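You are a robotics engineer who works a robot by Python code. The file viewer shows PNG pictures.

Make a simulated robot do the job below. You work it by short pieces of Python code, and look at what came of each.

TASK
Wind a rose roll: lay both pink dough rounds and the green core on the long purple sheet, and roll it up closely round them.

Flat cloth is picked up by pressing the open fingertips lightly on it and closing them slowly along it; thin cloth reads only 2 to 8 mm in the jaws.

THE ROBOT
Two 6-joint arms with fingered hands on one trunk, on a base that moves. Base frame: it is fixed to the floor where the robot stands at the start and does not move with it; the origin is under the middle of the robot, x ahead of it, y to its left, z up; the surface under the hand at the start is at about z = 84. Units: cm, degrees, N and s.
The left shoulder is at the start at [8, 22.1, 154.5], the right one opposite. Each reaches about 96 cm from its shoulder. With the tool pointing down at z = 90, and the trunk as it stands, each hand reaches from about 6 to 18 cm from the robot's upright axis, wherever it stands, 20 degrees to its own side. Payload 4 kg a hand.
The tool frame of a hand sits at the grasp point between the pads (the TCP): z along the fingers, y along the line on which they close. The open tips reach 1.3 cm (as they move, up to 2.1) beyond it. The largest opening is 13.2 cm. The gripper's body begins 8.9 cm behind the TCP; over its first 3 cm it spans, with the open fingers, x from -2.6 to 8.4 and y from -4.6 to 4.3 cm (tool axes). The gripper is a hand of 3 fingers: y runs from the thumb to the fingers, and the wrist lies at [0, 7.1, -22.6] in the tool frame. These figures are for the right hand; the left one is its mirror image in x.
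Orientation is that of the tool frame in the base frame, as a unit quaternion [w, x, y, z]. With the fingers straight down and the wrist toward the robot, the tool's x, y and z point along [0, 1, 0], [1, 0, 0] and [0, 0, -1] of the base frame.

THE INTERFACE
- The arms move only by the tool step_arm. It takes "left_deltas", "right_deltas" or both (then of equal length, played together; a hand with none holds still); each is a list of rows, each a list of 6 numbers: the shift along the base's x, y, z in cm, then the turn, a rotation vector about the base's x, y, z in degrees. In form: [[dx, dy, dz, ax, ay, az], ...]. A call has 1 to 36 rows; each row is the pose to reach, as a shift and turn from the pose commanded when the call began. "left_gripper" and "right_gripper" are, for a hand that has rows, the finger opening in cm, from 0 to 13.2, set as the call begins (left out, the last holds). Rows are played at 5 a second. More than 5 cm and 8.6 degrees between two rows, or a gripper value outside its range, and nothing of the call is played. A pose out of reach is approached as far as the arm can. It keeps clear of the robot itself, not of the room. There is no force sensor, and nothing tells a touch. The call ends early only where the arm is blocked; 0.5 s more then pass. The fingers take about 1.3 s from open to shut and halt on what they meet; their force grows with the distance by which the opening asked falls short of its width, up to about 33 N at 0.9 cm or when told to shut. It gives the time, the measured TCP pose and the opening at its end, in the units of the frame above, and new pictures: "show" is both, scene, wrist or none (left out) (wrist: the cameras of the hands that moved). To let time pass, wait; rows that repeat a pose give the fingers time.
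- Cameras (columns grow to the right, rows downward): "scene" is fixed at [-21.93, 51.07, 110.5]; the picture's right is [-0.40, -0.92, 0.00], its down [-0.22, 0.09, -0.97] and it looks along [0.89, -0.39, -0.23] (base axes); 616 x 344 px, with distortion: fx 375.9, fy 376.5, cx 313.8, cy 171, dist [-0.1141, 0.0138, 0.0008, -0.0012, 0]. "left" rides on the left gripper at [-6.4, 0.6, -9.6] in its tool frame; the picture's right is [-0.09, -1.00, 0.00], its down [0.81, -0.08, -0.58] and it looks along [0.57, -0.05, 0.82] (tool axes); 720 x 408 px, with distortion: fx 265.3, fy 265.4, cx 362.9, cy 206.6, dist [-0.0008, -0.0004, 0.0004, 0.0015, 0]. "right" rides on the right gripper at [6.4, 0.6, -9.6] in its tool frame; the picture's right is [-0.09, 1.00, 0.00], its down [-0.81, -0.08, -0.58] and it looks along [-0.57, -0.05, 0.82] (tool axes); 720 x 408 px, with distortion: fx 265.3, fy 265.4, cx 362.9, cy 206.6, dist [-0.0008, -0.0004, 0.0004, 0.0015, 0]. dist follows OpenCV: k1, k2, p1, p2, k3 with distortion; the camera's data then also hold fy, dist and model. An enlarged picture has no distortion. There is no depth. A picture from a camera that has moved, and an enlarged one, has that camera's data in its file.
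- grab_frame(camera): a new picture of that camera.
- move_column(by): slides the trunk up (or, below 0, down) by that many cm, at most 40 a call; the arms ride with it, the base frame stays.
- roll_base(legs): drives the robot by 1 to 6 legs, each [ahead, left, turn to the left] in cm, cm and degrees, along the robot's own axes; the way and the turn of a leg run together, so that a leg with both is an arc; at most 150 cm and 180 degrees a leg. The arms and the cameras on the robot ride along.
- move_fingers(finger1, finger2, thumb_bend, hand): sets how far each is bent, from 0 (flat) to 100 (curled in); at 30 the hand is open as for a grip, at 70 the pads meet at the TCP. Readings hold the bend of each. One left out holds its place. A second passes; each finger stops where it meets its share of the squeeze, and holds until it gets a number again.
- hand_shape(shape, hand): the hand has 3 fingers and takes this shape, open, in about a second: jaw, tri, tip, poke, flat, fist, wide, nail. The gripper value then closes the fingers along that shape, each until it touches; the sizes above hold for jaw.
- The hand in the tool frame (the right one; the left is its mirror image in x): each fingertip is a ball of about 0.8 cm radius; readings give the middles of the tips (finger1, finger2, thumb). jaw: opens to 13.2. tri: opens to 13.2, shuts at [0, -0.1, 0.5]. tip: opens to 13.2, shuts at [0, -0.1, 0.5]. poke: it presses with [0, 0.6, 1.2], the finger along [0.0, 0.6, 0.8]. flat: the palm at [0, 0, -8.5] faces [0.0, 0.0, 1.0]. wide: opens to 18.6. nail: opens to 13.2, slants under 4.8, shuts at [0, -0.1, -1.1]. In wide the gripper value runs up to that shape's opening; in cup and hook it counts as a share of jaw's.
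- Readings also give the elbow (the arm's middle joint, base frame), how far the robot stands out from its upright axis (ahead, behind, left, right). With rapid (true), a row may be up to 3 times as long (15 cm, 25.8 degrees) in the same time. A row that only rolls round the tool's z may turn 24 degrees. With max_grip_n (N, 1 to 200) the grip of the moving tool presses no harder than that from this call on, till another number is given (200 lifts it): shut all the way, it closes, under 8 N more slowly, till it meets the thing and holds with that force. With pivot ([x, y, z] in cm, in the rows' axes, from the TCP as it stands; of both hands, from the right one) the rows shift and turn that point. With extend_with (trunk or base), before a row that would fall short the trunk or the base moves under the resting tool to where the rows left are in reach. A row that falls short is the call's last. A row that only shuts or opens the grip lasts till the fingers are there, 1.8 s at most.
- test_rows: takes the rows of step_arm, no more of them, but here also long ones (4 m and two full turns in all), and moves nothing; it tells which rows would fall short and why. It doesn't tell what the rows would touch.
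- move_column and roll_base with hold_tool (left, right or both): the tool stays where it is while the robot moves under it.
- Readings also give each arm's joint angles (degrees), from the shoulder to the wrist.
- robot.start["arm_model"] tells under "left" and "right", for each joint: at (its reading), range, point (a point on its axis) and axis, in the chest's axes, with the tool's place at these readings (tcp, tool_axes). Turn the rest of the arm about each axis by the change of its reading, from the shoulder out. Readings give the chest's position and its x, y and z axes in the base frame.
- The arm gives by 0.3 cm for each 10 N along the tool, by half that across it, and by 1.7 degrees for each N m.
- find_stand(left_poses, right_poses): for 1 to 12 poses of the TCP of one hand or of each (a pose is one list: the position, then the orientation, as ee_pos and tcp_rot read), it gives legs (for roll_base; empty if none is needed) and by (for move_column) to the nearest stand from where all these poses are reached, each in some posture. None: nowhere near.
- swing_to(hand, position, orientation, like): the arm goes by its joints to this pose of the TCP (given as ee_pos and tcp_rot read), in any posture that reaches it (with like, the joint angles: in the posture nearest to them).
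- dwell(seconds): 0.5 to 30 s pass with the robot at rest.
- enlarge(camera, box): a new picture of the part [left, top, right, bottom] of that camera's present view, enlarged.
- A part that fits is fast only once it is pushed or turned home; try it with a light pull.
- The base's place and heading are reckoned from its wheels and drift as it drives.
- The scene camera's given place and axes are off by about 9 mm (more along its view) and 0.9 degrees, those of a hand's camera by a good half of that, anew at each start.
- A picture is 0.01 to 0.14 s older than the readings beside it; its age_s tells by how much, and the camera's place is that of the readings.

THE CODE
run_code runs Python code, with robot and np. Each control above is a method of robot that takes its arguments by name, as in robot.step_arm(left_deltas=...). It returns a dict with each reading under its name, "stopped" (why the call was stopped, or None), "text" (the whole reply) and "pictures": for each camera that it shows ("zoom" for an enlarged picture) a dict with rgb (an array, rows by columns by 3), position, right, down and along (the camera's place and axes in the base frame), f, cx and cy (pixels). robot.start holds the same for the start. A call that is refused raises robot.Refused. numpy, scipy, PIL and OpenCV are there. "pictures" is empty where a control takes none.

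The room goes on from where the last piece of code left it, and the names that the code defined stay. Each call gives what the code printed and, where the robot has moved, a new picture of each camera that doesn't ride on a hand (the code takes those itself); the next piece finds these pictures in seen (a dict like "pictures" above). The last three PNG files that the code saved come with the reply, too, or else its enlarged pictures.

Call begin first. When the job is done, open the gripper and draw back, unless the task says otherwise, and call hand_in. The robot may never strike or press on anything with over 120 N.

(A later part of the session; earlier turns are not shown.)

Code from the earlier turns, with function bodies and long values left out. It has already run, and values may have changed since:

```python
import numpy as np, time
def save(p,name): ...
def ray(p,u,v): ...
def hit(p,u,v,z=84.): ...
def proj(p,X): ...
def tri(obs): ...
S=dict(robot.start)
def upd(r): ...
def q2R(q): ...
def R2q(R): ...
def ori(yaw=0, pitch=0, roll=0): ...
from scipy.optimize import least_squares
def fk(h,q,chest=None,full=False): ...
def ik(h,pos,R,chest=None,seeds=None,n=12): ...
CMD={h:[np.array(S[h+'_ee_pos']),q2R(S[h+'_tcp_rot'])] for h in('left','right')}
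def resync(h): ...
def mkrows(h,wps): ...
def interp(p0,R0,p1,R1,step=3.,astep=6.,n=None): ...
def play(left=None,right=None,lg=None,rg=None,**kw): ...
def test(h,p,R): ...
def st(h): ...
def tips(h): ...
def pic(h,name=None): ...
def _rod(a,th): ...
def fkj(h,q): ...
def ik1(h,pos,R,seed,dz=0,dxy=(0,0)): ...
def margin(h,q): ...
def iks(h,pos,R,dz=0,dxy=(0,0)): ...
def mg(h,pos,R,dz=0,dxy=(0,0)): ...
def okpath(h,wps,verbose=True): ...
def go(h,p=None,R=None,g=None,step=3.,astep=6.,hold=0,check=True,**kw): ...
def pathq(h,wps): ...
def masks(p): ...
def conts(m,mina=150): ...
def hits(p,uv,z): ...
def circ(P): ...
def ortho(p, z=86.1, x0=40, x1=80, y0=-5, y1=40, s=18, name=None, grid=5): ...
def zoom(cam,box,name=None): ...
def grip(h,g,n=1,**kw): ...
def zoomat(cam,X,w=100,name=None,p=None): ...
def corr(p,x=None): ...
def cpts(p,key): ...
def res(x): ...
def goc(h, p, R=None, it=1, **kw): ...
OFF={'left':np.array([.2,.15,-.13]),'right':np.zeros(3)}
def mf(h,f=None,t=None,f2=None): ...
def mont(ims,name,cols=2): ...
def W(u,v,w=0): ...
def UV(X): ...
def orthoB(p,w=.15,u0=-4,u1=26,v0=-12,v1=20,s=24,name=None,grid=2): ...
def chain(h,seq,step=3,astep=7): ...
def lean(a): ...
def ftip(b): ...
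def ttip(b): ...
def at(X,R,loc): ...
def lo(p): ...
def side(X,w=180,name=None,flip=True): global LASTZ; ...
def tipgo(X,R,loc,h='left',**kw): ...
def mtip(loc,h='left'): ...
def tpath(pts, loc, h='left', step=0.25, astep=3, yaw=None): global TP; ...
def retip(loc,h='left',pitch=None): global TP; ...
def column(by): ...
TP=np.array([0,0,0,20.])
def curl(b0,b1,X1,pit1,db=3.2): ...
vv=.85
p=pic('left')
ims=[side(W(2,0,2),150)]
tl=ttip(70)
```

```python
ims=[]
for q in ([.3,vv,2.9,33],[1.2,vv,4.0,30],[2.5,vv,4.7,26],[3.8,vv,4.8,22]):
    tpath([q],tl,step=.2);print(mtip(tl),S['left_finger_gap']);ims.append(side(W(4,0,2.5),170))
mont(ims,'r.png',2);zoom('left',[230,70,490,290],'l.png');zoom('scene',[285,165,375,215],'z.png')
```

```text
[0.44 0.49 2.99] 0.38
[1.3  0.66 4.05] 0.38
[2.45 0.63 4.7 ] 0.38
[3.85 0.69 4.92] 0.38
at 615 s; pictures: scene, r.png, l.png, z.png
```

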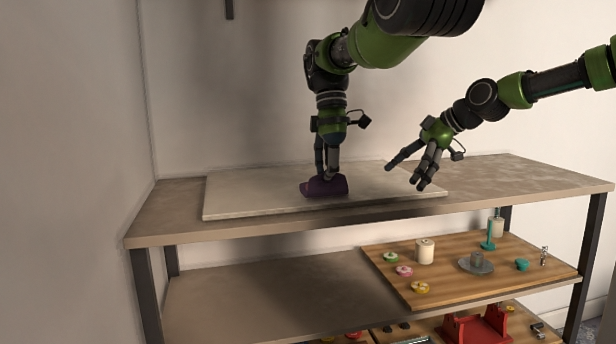

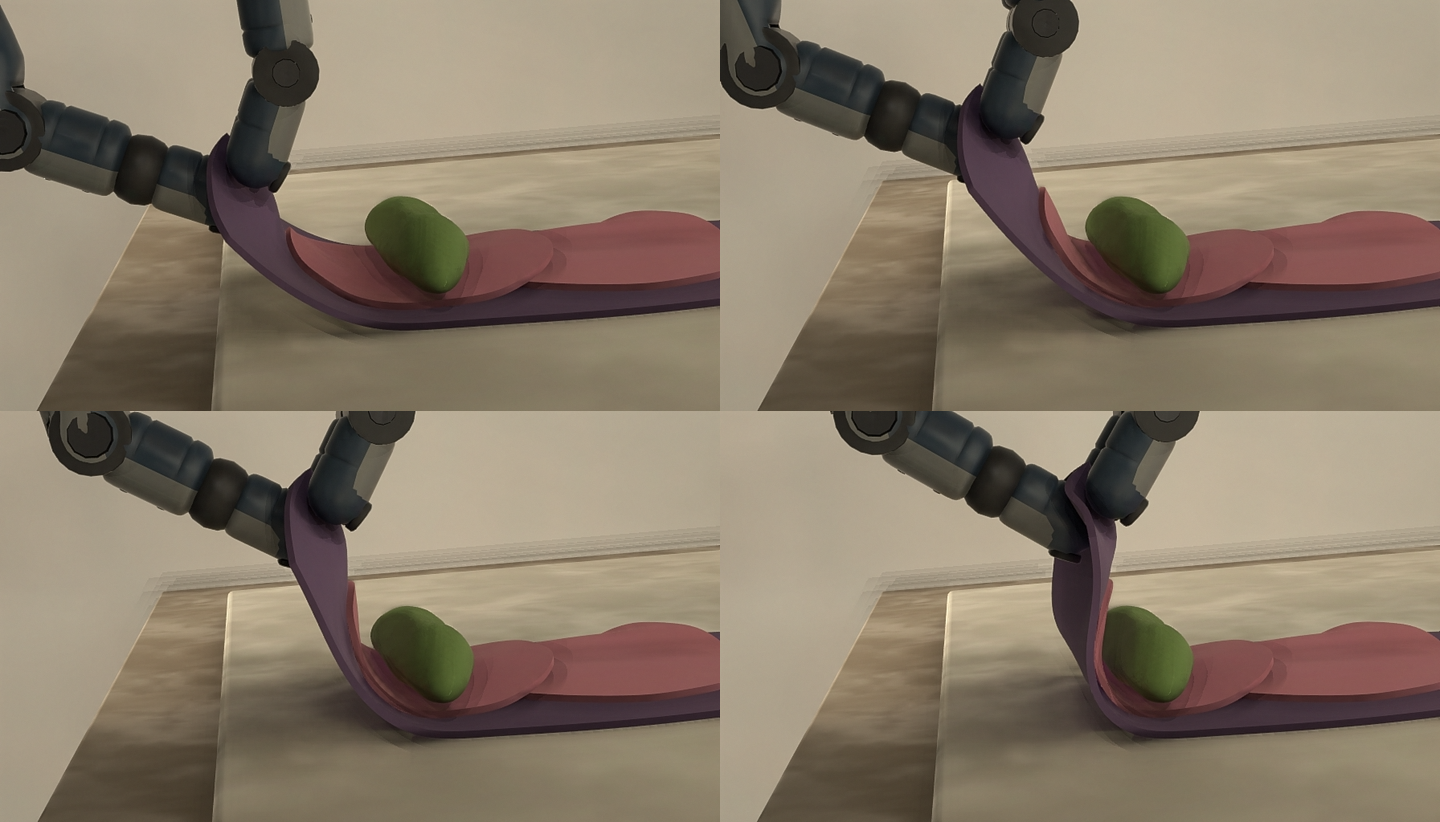

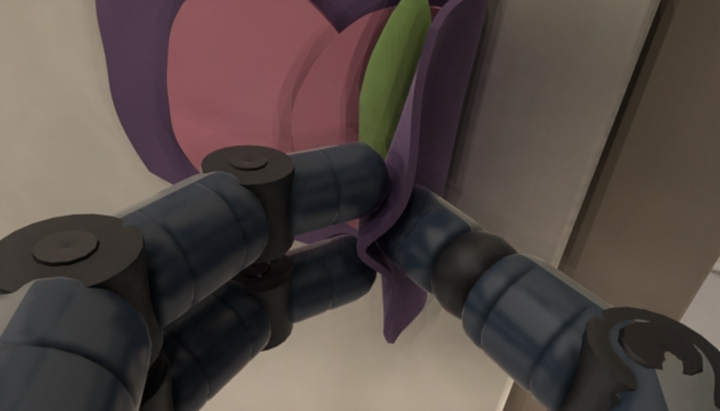

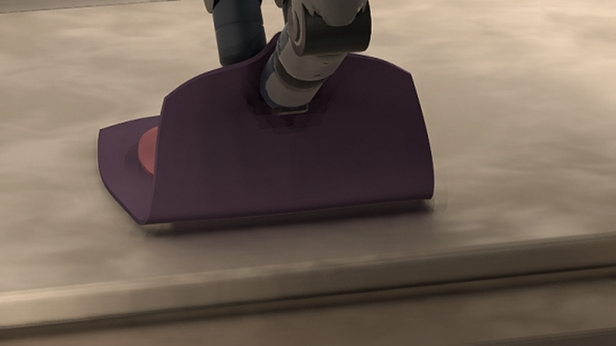

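```python
ims=[]
for q in ([4.8,vv,4.6,18],[5.6,vv,4.15,14],[6.0,vv,3.6,11]):
    tpath([q],tl,step=.15,astep=1.5);print(mtip(tl),S['left_finger_gap'],S['left_joint angles']);ims.append(side(W(5.5,0,2.5),150))
mont(ims,'r.png',2);zoom('left',[230,40,500,290],'l.png');zoom('scene',[285,165,375,215],'z.png')
```

```text
[4.87 0.67 4.77] 0.38 [-7.2, 6.1, 0.0, 79.4, -1.4, -107.1, -3.4]
[5.54 0.63 4.26] 0.38 [-7.2, 10.3, 0.0, 73.1, -1.3, -109.0, -3.4]
[6.04 0.59 3.73] 0.38 [-7.3, 13.5, 0.0, 67.6, -1.4, -109.8, -3.3]
at 620 s; pictures: scene, r.png, l.png, z.png
```

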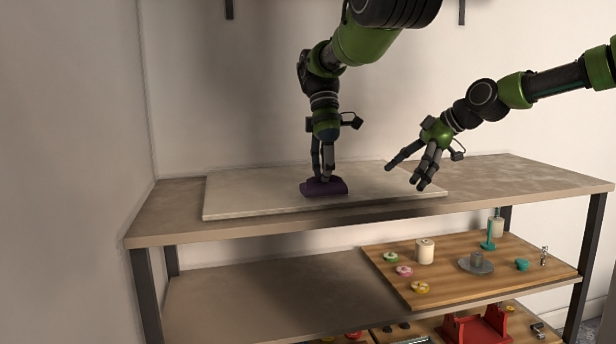

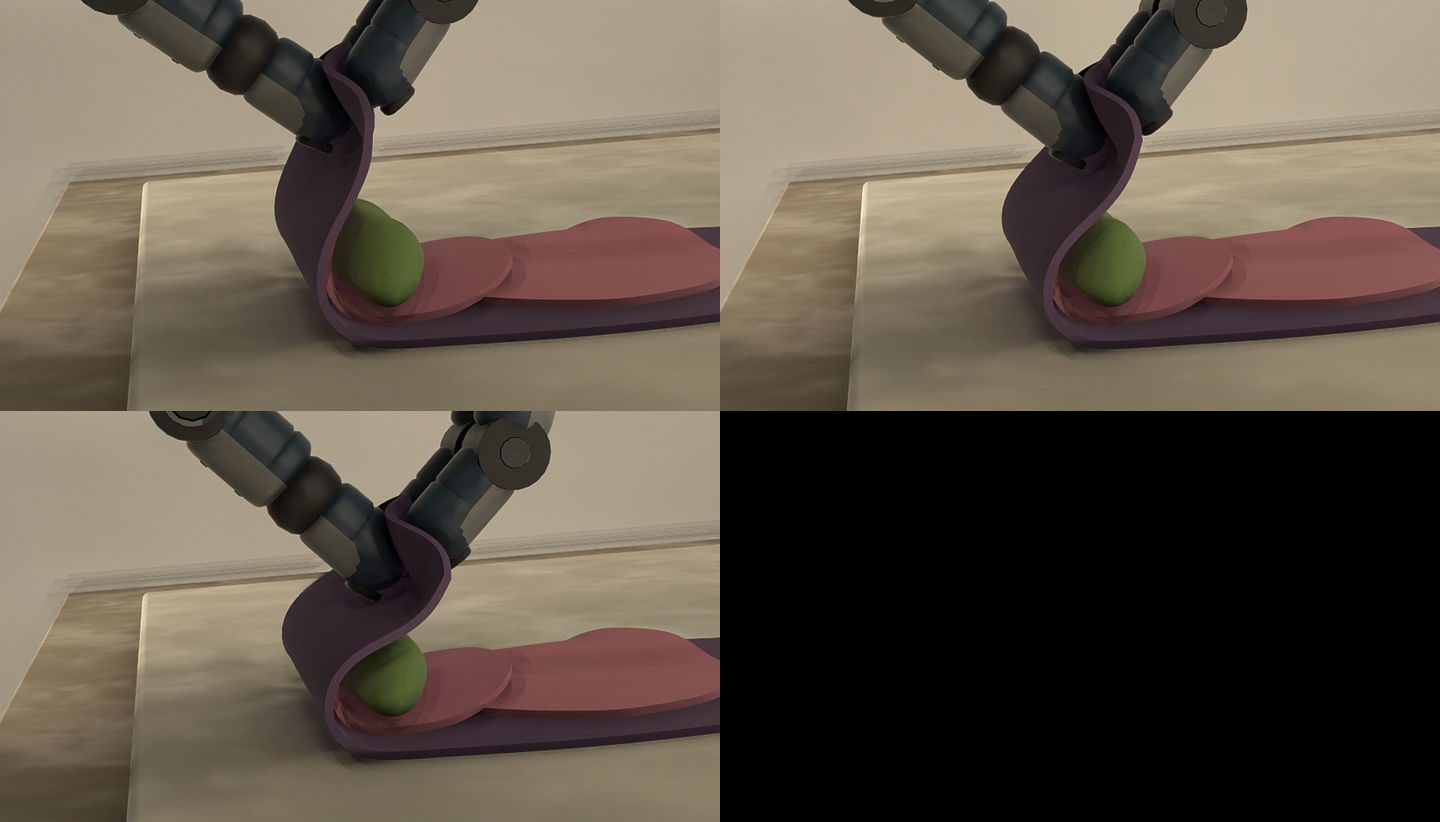

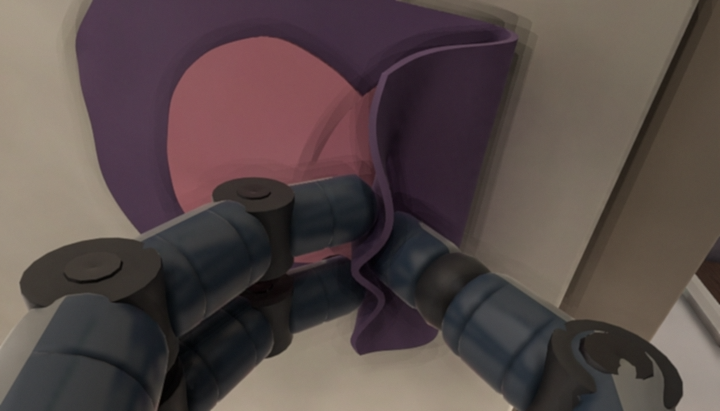

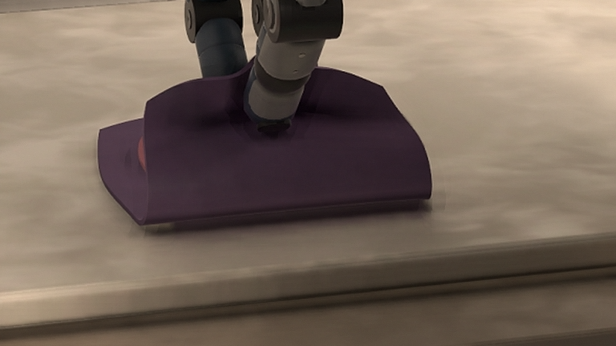

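```python
go('right',W(8,-16,3.6),ori(168,0,-45),step=1.5)
tpath([[5.95,vv,3.0,10]],tl,step=.12);print(mtip(tl));ims=[side(W(6.5,0,2),130)]
mf('left',69,None);mf('left',64,None);print(S['left_bend'],UV(tips('left')));ims.append(side(W(6.5,0,2),130))
mf('left',58,None);ims.append(side(W(6.5,0,2),130));print(S['left_bend'],UV(tips('left')))
mont(ims,'r.png',2);zoom('left',[230,40,500,290],'l.png');zoom('scene',[285,165,375,215],'z.png')
```

```text
[6.   0.65 3.15]
[64.0, 64.0, 70.0] [[ 8.6  -0.64  3.5 ]
 [ 8.67  1.89  3.53]
 [ 5.88  0.6   3.18]]
[57.0, 57.0, 70.0] [[ 9.8  -0.61  3.76]
 [ 9.74  1.79  3.75]
 [ 5.89  0.6   3.18]]
at 625 s; pictures: scene, r.png, l.png, z.png
```

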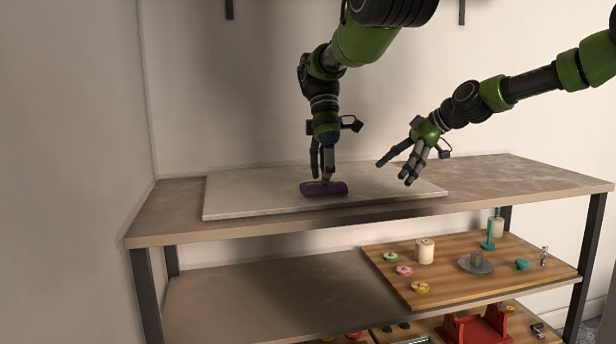

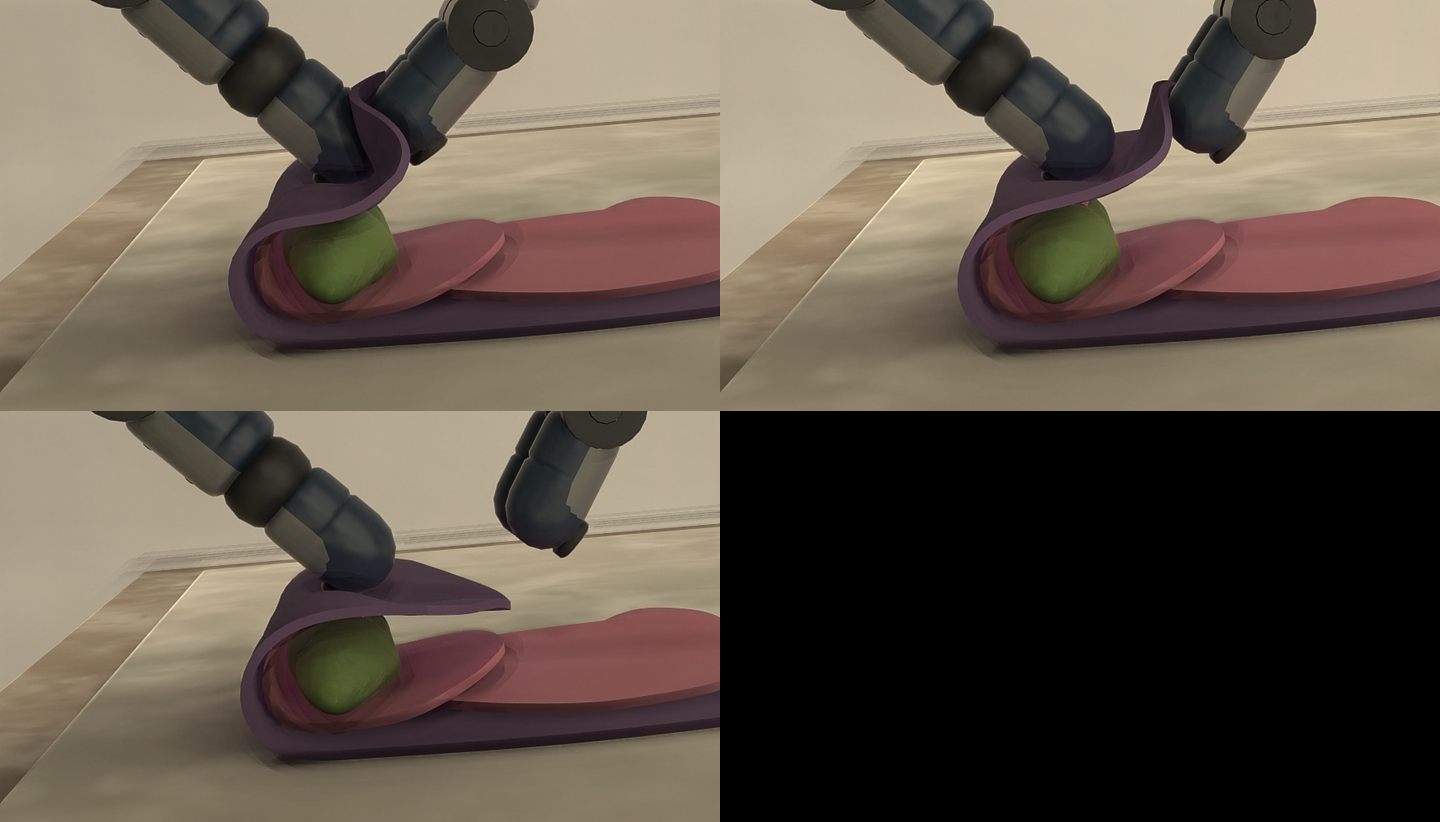

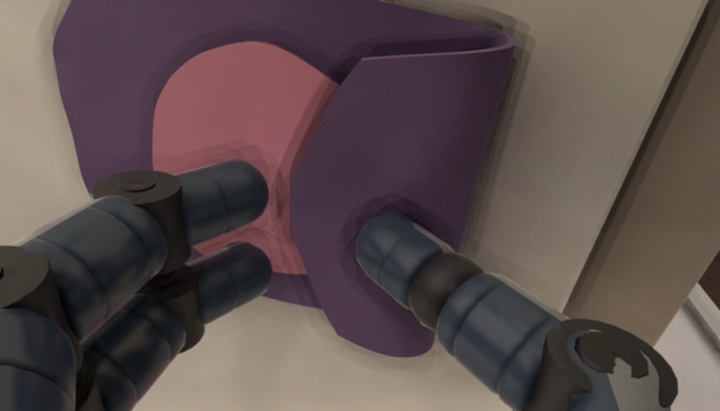

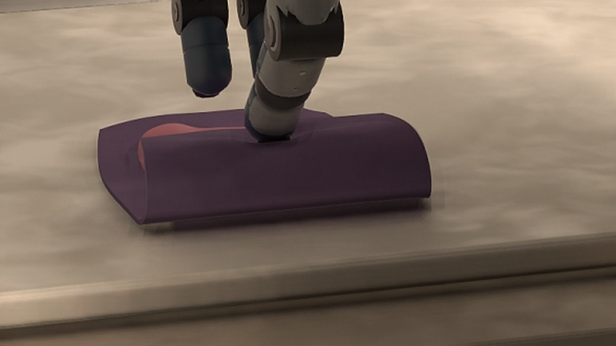

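```python
for b in (61,64,66): mf('left',b,None)
print(UV(tips('left')));ims=[side(W(6.5,0,2),130)]
tpath([[5.3,vv,3.0,9],[4.6,vv,2.9,8]],tl,step=.12);print(UV(tips('left')),S['left_joint angles']);ims.append(side(W(6.5,0,2),130))
mont(ims,'r.png',1);zoom('left',[230,40,500,290],'l.png')
```

```text
[[ 8.37 -0.53  3.54]
 [ 8.37  1.77  3.37]
 [ 5.88  0.6   3.18]]
[[ 6.94 -0.54  3.27]
 [ 6.94  1.76  3.1 ]
 [ 4.44  0.58  3.  ]] [-7.5, 13.9, 0.0, 65.5, -1.8, -111.2, -3.1]
at 631 s; pictures: scene, r.png, l.png
```

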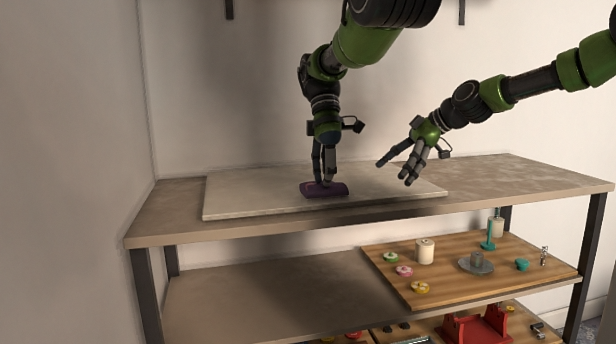

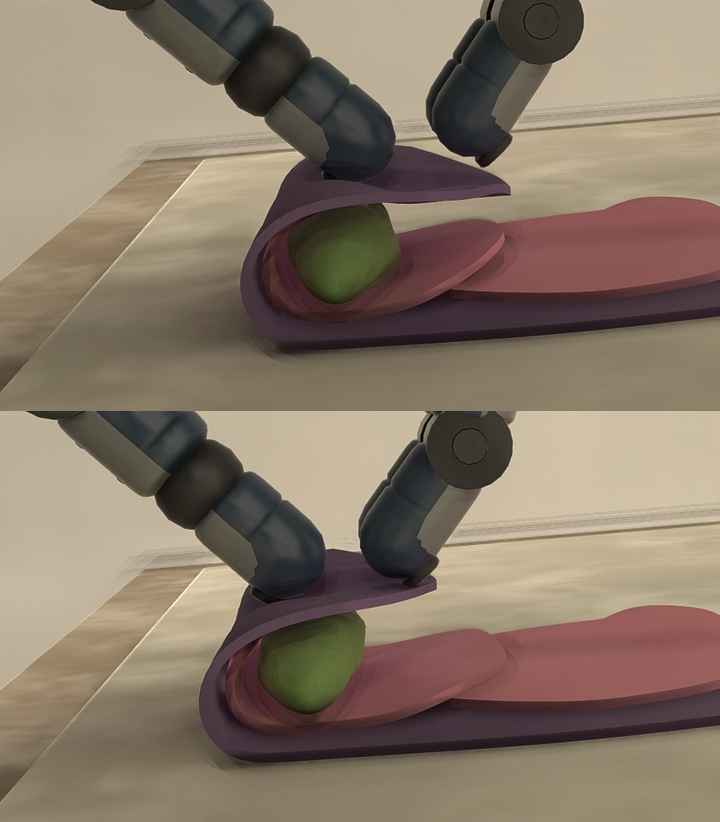

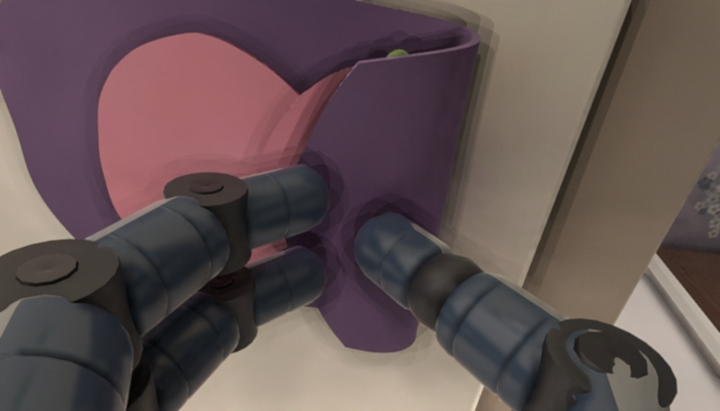

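```python
def pl(loc,pit):
    c,s=np.cos(np.radians(pit)),np.sin(np.radians(pit));return np.array([loc[1]*c+loc[2]*s,loc[1]*s-loc[2]*c])
def solve(du,dw,pit):
    s=least_squares(lambda x:pl(ftip(x[0]),pit)-pl(ttip(x[1]),pit)-[du,dw],[60,84],bounds=([10,60],[72,100]),diff_step=1e-3);return s.x,s.cost
BT,BF=70.,66.
def tf(T,F,pit,n):
    # thumb centre to T=(u,w), fingers to F=(u,w), in n small steps
    global BT,BF,TP
    T0=np.array([TP[0],TP[2]]);p0=TP[3];F0=T0+pl(ftip(BF),p0)-pl(ttip(BT),p0)
    for k in range(1,n+1):
        a=k/n;t=T0+(np.array(T)-T0)*a;f=F0+(np.array(F)-F0)*a;pt=p0+(pit-p0)*a
        (bf,bt),c=solve(*(f-t),pt)
        if c>.01: print('unsolved',k,bf,bt,c)
        # half of the hand's move, the fingers, then the rest
        Rn=lo(pt);tgt=at(W(t[0],vv,t[1]),Rn,ttip(bt))+OFF['left']
        p_,R_=CMD['left'];play(left=[((p_+tgt)/2,lo((TP[3]+pt)/2))])
        mf('left',bf,bt);play(left=[(tgt,Rn)])
        BT,BF=bt,bf;TP=np.array([t[0],vv,t[1],pt])
    print('bends',round(BF,1),round(BT,1),S['left_bend'],UV(tips('left')).tolist())
for F,pt in (((6.7,2.75),8),((7.0,2.25),10),((7.15,1.85),12),((7.2,1.6),14)): print(solve(F[0]-4.6,F[1]-2.9,pt))
ims=[]
tf((4.6,2.9),(6.7,2.75),8,4);ims.append(side(W(6.5,0,2),130))
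tf((4.6,2.9),(7.0,2.25),10,5);ims.append(side(W(6.5,0,2),130))
mont(ims,'r.png',1);zoom('left',[190,40,460,290],'l.png')
```

```text
(array([63.79, 74.76]), np.float64(2.89361776311142e-20))
(array([57.04, 81.79]), np.float64(1.2515716140763508e-24))
(array([52.9 , 87.32]), np.float64(1.7789147757317745e-19))
(array([51.24, 90.4 ]), np.float64(1.7589907861954304e-17))
bends 63.8 74.8 [63.0, 63.0, 74.0] [[6.783468255326029, -0.4679640846260984, 2.7777995477166826], [6.786601742768794, 1.891864229724688, 2.8441358729447757], [4.468914958317845, 0.7629841417524647, 2.907836078291794]]
bends 57.0 81.8 [56.0, 56.0, 81.0] [[7.19413982871799, -0.49983480290506965, 2.3160413021350905], [7.1164329691290265, 1.8404348366654504, 2.1598374030887584], [4.497864837915836, 0.6866538124783074, 2.8072092362884433]]
at 648 s; pictures: scene, r.png, l.png
```

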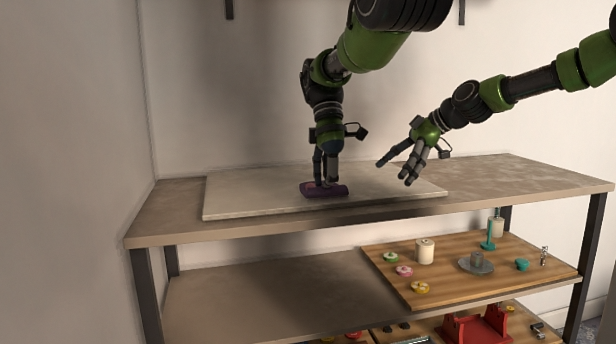

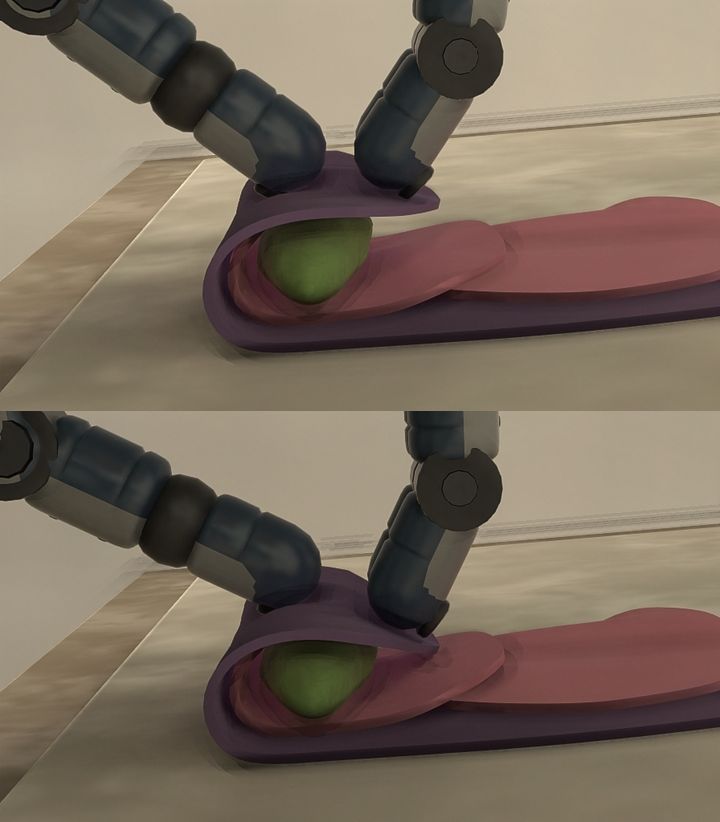

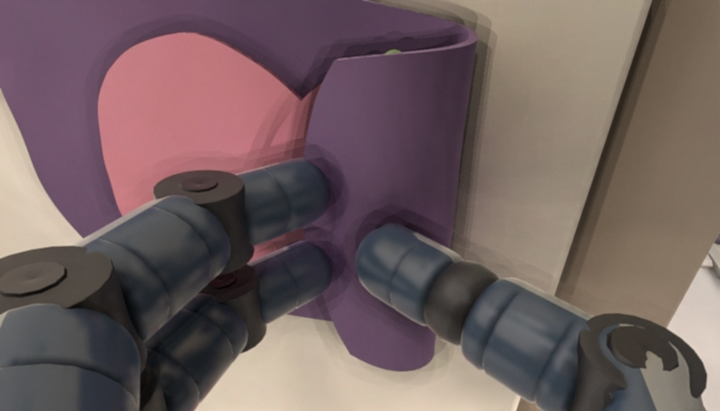

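```python
ims=[]
tf((4.6,2.9),(7.1,1.9),12,4);ims.append(side(W(6.5,0,2),130))
tf((4.6,2.9),(7.1,1.62),15,3);ims.append(side(W(6.5,0,2),130))
mont(ims,'r.png',1);zoom('left',[170,40,440,290],'l.png');zoom('scene',[285,165,375,215],'z.png')
```

```text
bends 53.6 86.7 [53.0, 53.0, 86.0] [[7.2641461895473824, -0.6303627785363046, 1.9711686403837518], [7.299313458779327, 1.7596111498439186, 1.8869790636086492], [4.751729832439911, 0.595800283330113, 2.873215310048465]]
bends 52.0 90.3 [52.0, 52.0, 89.0] [[7.083675853533876, -0.6509218039262876, 1.7028630546386694], [7.1357058524242, 1.738858437765062, 1.7094414767218495], [4.622030532191082, 0.5270905381732961, 2.96285878231879]]
at 662 s; pictures: scene, r.png, l.png, z.png
```

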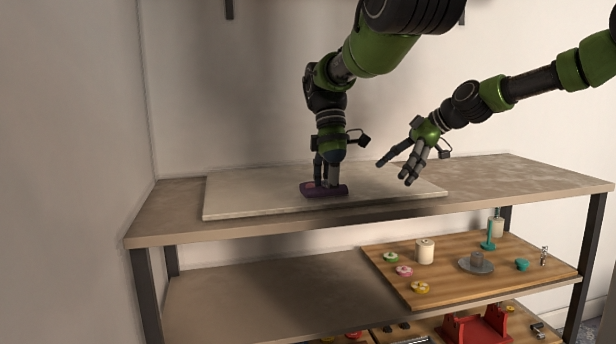

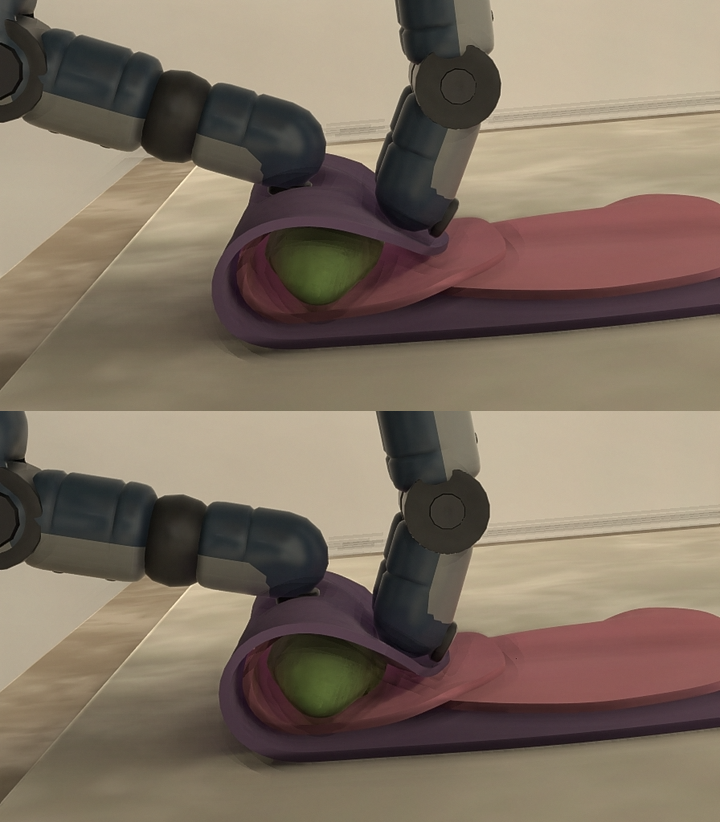

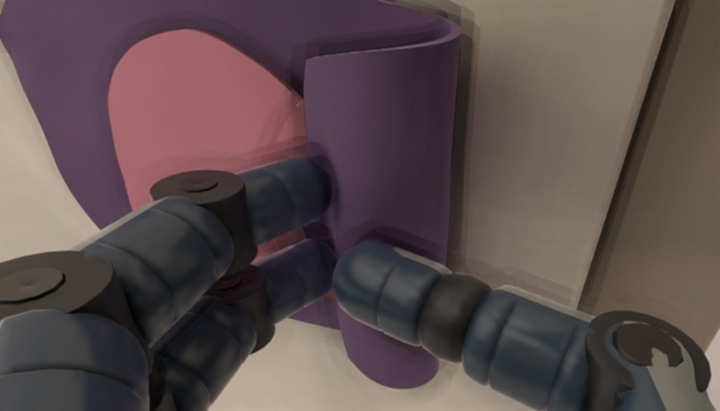

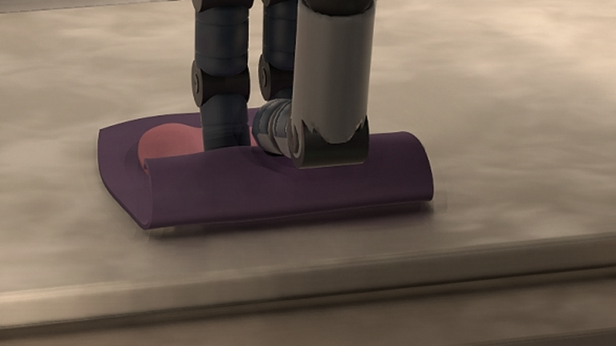

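```python
ims=[]
tf((4.4,2.88),(7.3,1.8),15,2);ims.append(side(W(6,0,2),130))
tf((3.8,2.75),(7.1,1.8),17,3);ims.append(side(W(6,0,2),130))
tf((3.25,2.55),(6.85,1.75),19,3);ims.append(side(W(6,0,2),130))
mont(ims,'r.png',1);zoom('left',[170,40,440,290],'l.png')
```

```text
bends 49.9 89.5 [49.0, 49.0, 89.0] [[7.219273781606198, -0.45686579521439974, 1.8002232390668382], [7.282447288613115, 1.8727699304486618, 1.8415329682694477], [4.355430717700896, 0.6828207860715094, 2.956474683069544]]
bends 47.3 90.3 [47.0, 47.0, 90.0] [[7.18992352410701, -0.5934598128589748, 1.9498476711014803], [7.157975408366316, 1.846776367434793, 1.9016117686439316], [4.015471719308116, 0.6488168325432958, 2.902792829700388]]
bends 45.3 90.7 [45.0, 45.0, 90.0] [[6.735132479345054, -0.6543571025631387, 1.7101897626216527], [6.77170576035361, 1.7956206133390586, 1.7545923154640946], [3.224227337314764, 0.614552489092742, 2.532329368691663]]
at 677 s; pictures: scene, r.png, l.png
```

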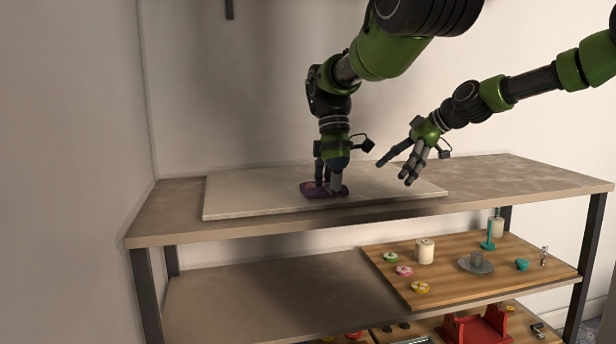

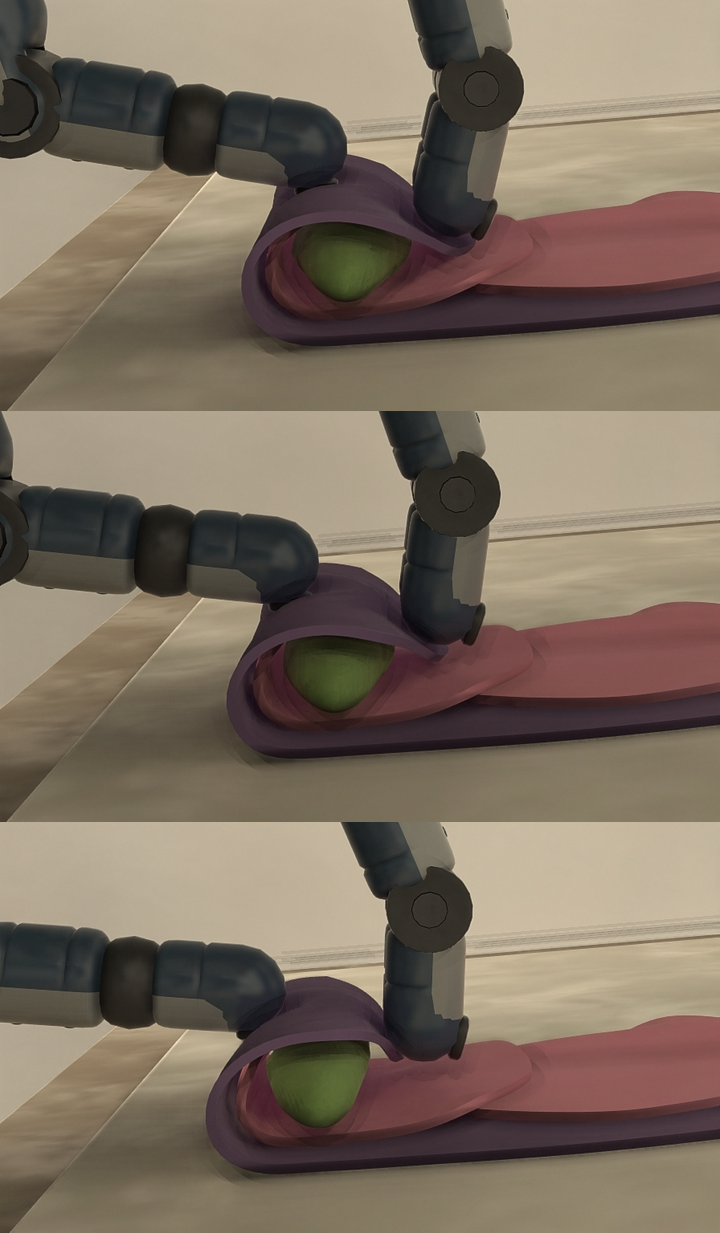

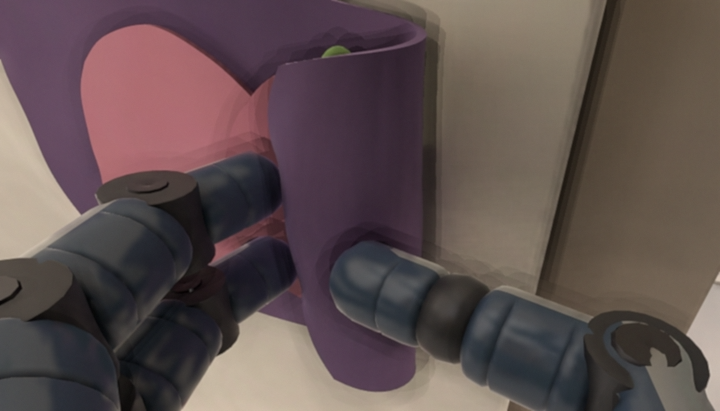

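```python
ims=[]
tf((3.25,2.55),(6.8,1.45),19,2);tf((3.25,2.55),(6.55,1.42),19,1);ims.append(side(W(6,0,2),130))
tf((3.7,2.72),(6.85,1.42),19,3);ims.append(side(W(6,0,2),130))
tf((4.2,2.88),(7.15,1.48),19,3);ims.append(side(W(6,0,2),130))
mont(ims,'r.png',1);zoom('left',[170,40,440,290],'l.png')
```

```text
bends 44.7 93.0 [44.0, 44.0, 92.0] [[6.836388671618594, -0.5755257280954316, 1.5801632538737778], [6.863517892226004, 1.8244056139129383, 1.5898358458291142], [3.281912889204174, 0.6543252712699206, 2.683507457460948]]
bends 46.5 92.6 [45.0, 46.0, 92.0] [[6.7030874233425575, -0.5834848306719633, 1.3892751703727697], [6.619519829020288, 1.8270768951634513, 1.3922116847302277], [3.3627564480299474, 0.6792543319158185, 2.460572879991446]]
bends 47.1 93.5 [46.0, 47.0, 93.0] [[6.952163072256413, -0.637077448152821, 1.698284146717853], [6.8347210173345205, 1.8134836643227603, 1.6154735329164254], [3.6719046476101505, 0.5952470297520596, 2.747989366621823]]
bends 48.3 93.7 [48.0, 48.0, 93.0] [[7.169835876197486, -0.6014596337184233, 1.3933165532512959], [7.190279939133077, 1.838636624541289, 1.4634042891088228], [4.09057934516682, 0.64009675244721, 2.6279893666218186]]
at 693 s; pictures: scene, r.png, l.png
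```

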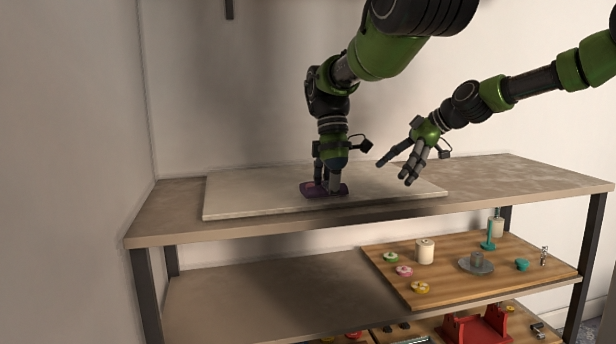

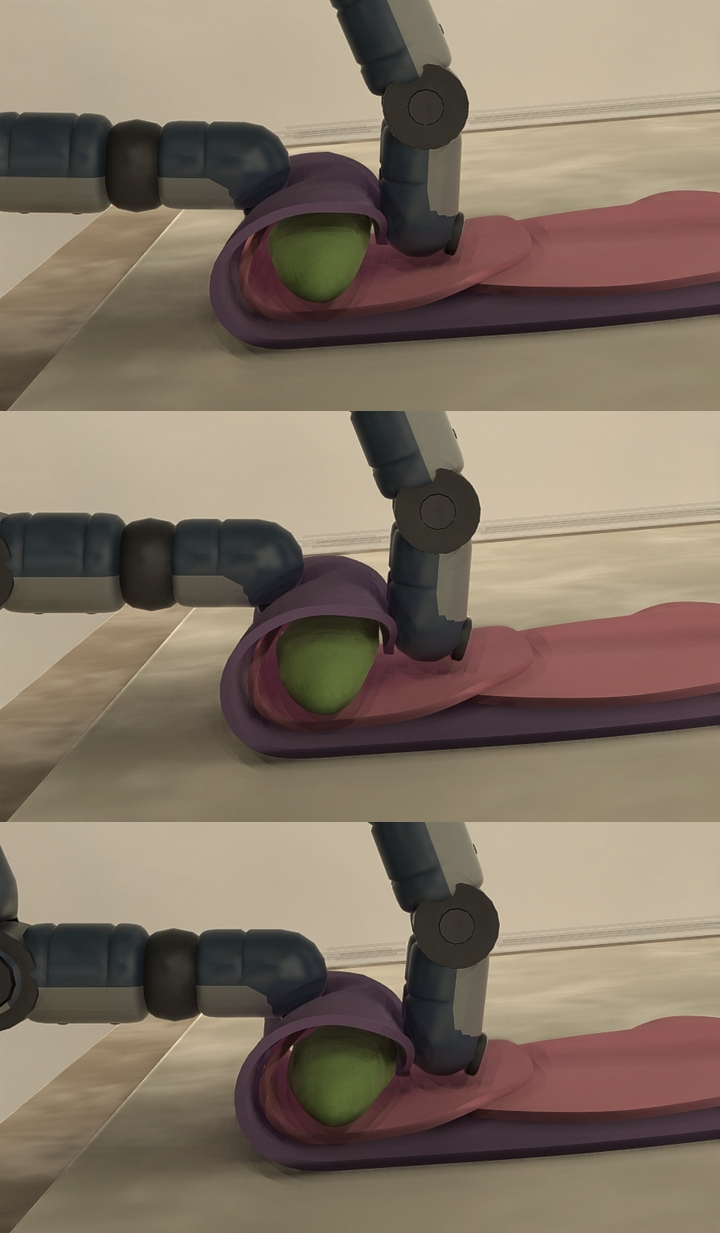

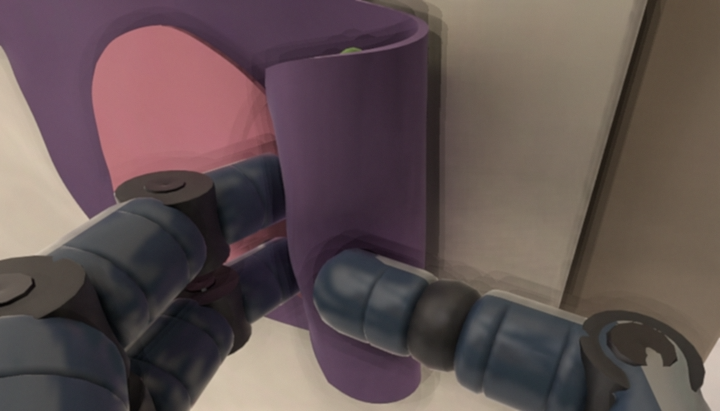

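```python
ims=[]
tf((4.8,3.08),(7.5,1.55),19,3);ims.append(side(W(6.5,0,2),130))
tf((5.5,3.22),(7.95,1.68),19,3);ims.append(side(W(6.5,0,2),130))
tf((6.3,3.3),(8.45,1.75),19,3);ims.append(side(W(6.5,0,2),130))
mont(ims,'r.png',1);zoom('left',[170,40,480,290],'l.png');zoom('scene',[285,165,375,215],'z.png')
```

```text
bends 49.8 94.0 [49.0, 49.0, 94.0] [[7.565099917947956, -0.3203617478484899, 1.5973730481917983], [7.554302827100973, 2.0596937867808527, 1.5724918321951833], [4.727439659509032, 0.8902653694726619, 3.0522153903316678]]
bends 51.6 93.5 [51.0, 51.0, 93.0] [[7.965391536334062, -0.31217504763427795, 1.6896291002579886], [7.9478745271105655, 2.0680422774601386, 1.715293077117451], [5.472756743874977, 0.9263253363065626, 3.1249648067743436]]
bends 53.8 92.8 [53.0, 53.0, 92.0] [[8.4760108874988, -0.46855023138858387, 1.8564863906542826], [8.548067224006473, 1.860718168448086, 1.712206780551469], [6.222791627493224, 0.7086769409624435, 3.3634167643007657]]
at 710 s; pictures: scene, r.png, l.png, z.png
```

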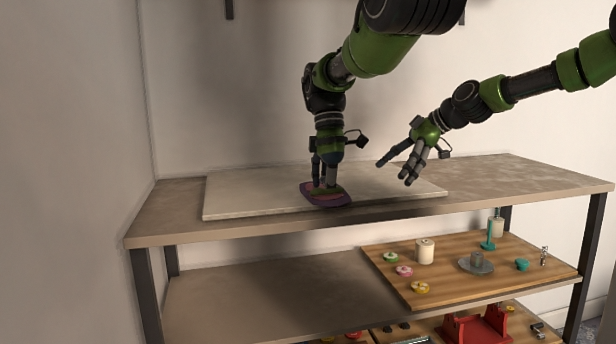

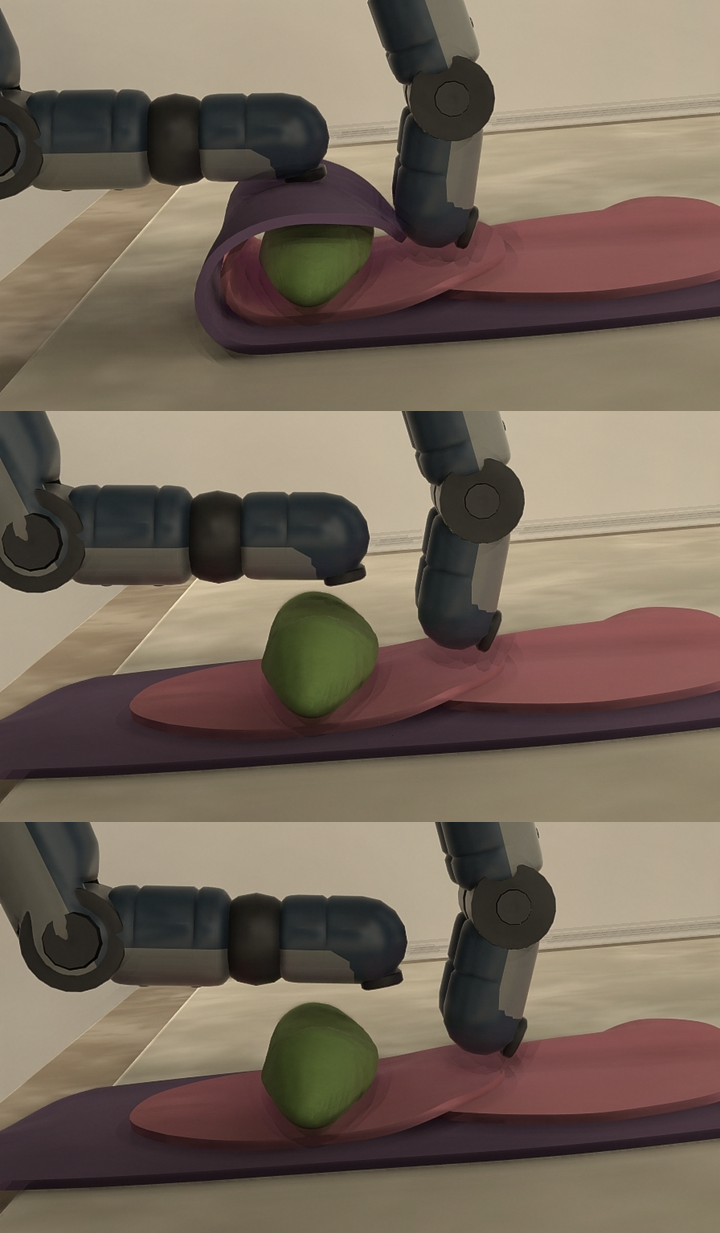

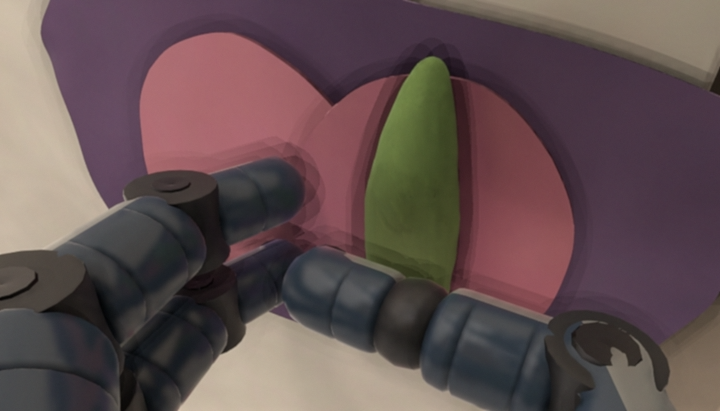

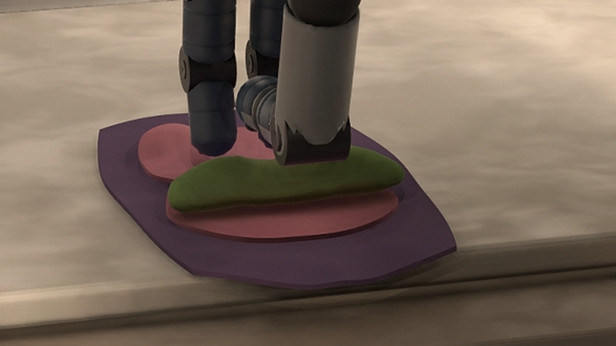

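```python
tl=ttip(BT);tpath([[6.3,vv,5.5,22]],tl,step=.5);tpath([[3.5,-1,9,28]],tl,step=1.2)
mf('left',28,60);mf('left',28,31);tl=ttip(31);retip(tl);print(TP)
side(W(6,0,1),240,'r.png');p=pic('left');orthoB(corr(p),.2,u0=-3,u1=19,v0=-8,v1=8,s=32,name='o.png',grid=1);zoom('scene',[285,170,365,215],'z.png')
```

```text
[-3.8 -1.   2.8 28. ]
at 716 s; pictures: scene, r.png, o.png, z.png
```

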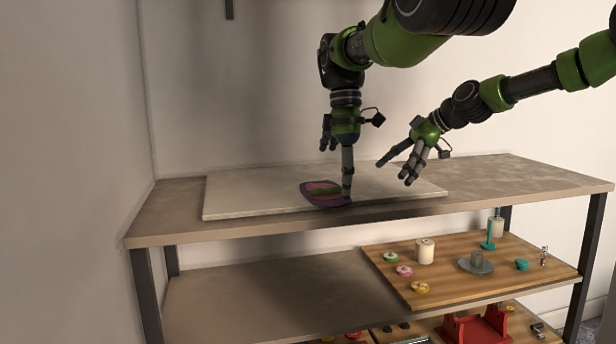

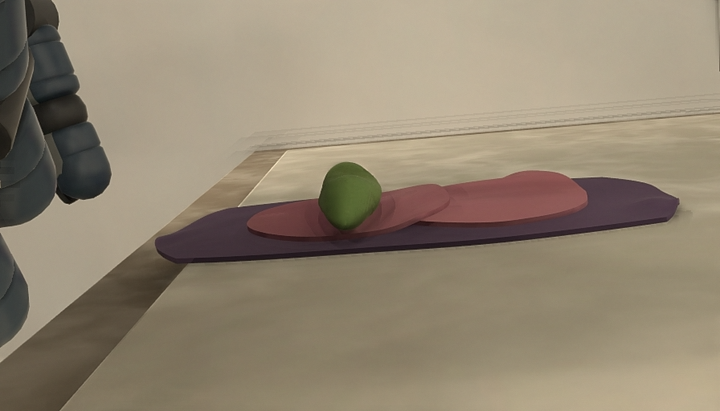

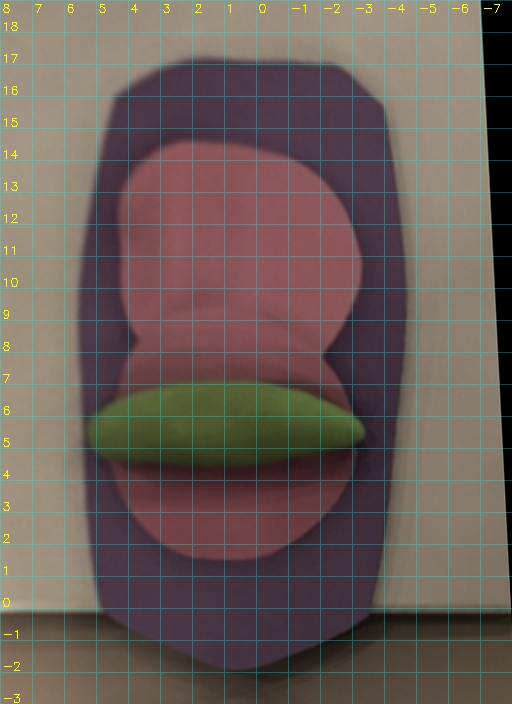

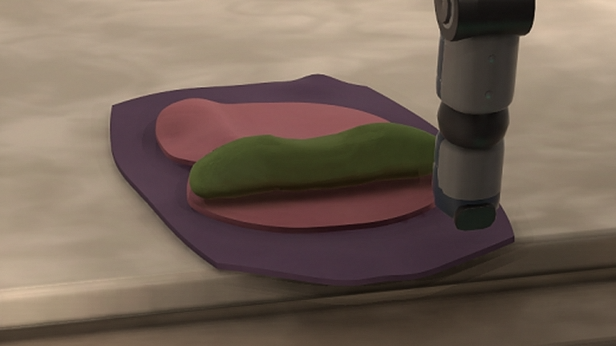

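```python
go('right',W(6.5,-16,3.6),ori(168,0,-45),step=1.5)
tpath([[-3.15,vv,2.8,20]],tl,step=.8);tpath([[-3.15,vv,.3,19]],tl,step=.6);tpath([[-3.15,vv,-.55,19]],tl);ims=[side(W(2,0,1.5),170)]
tpath([[-2.85,vv,-.52,30],[-2.6,vv,-.42,43],[-2.3,vv,-.32,55],[-1.6,vv,-.25,55]],tl,astep=2.5);print(mtip(tl));ims.append(side(W(2,0,1.5),170))
mont(ims,'r.png',1)
```

```text
[-1.57  0.63 -0.36]
at 725 s; pictures: scene, r.png
```

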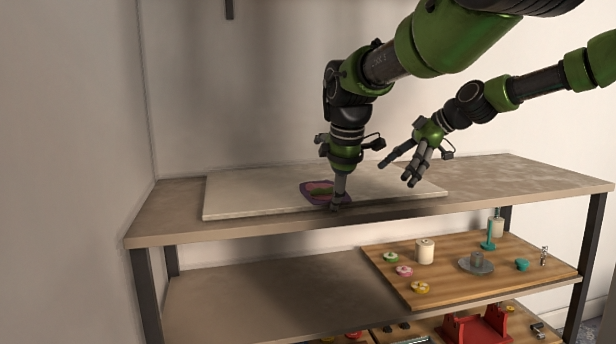

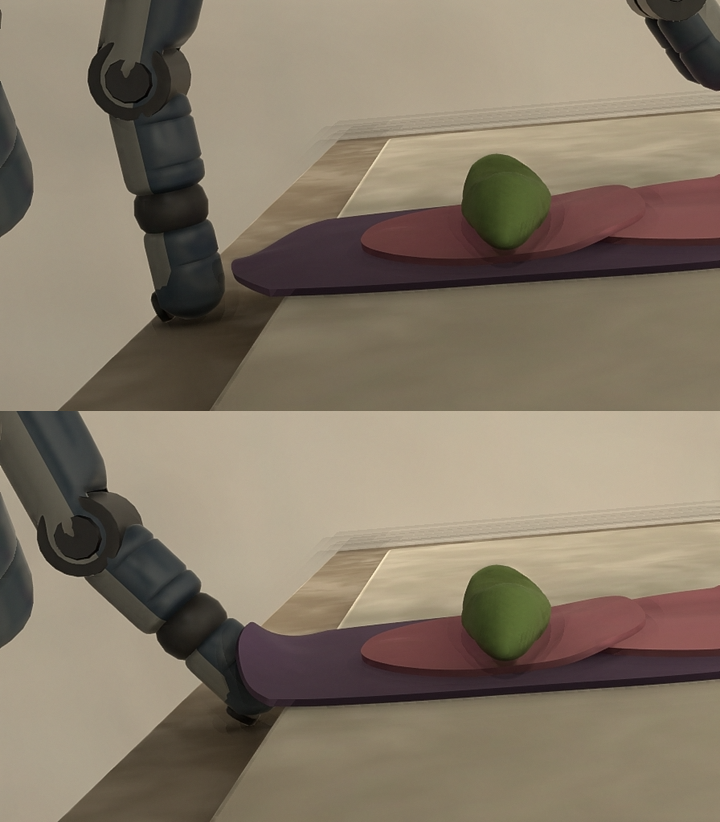

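```python
curl(31,44,[-.6,vv,1.2],48);curl(44,69,[-.25,vv,1.5],36);print(UV(tips('left'))[2])
for b in (50,62,68,71.5): mf('left',b,None)
mf('left',73,70);print(S['left_bend'],S['left_finger_gap'],UV(tips('left')))
tl=ttip(70);retip(tl);ims=[side(W(2,0,2),170)]
tpath([[.3,vv,2.9,33],[1.2,vv,4.0,30]],tl,step=.2);ims.append(side(W(3,0,2.5),170));mont(ims,'r.png',1);zoom('left',[230,70,490,290],'l.png')
```

```text
[-0.23  0.78  1.59]
[72.0, 72.0, 70.0] 0.36 [[ 0.82 -0.33  2.56]
 [ 0.82  2.04  2.52]
 [-0.23  0.82  1.55]]
at 755 s; pictures: scene, r.png, l.png
```

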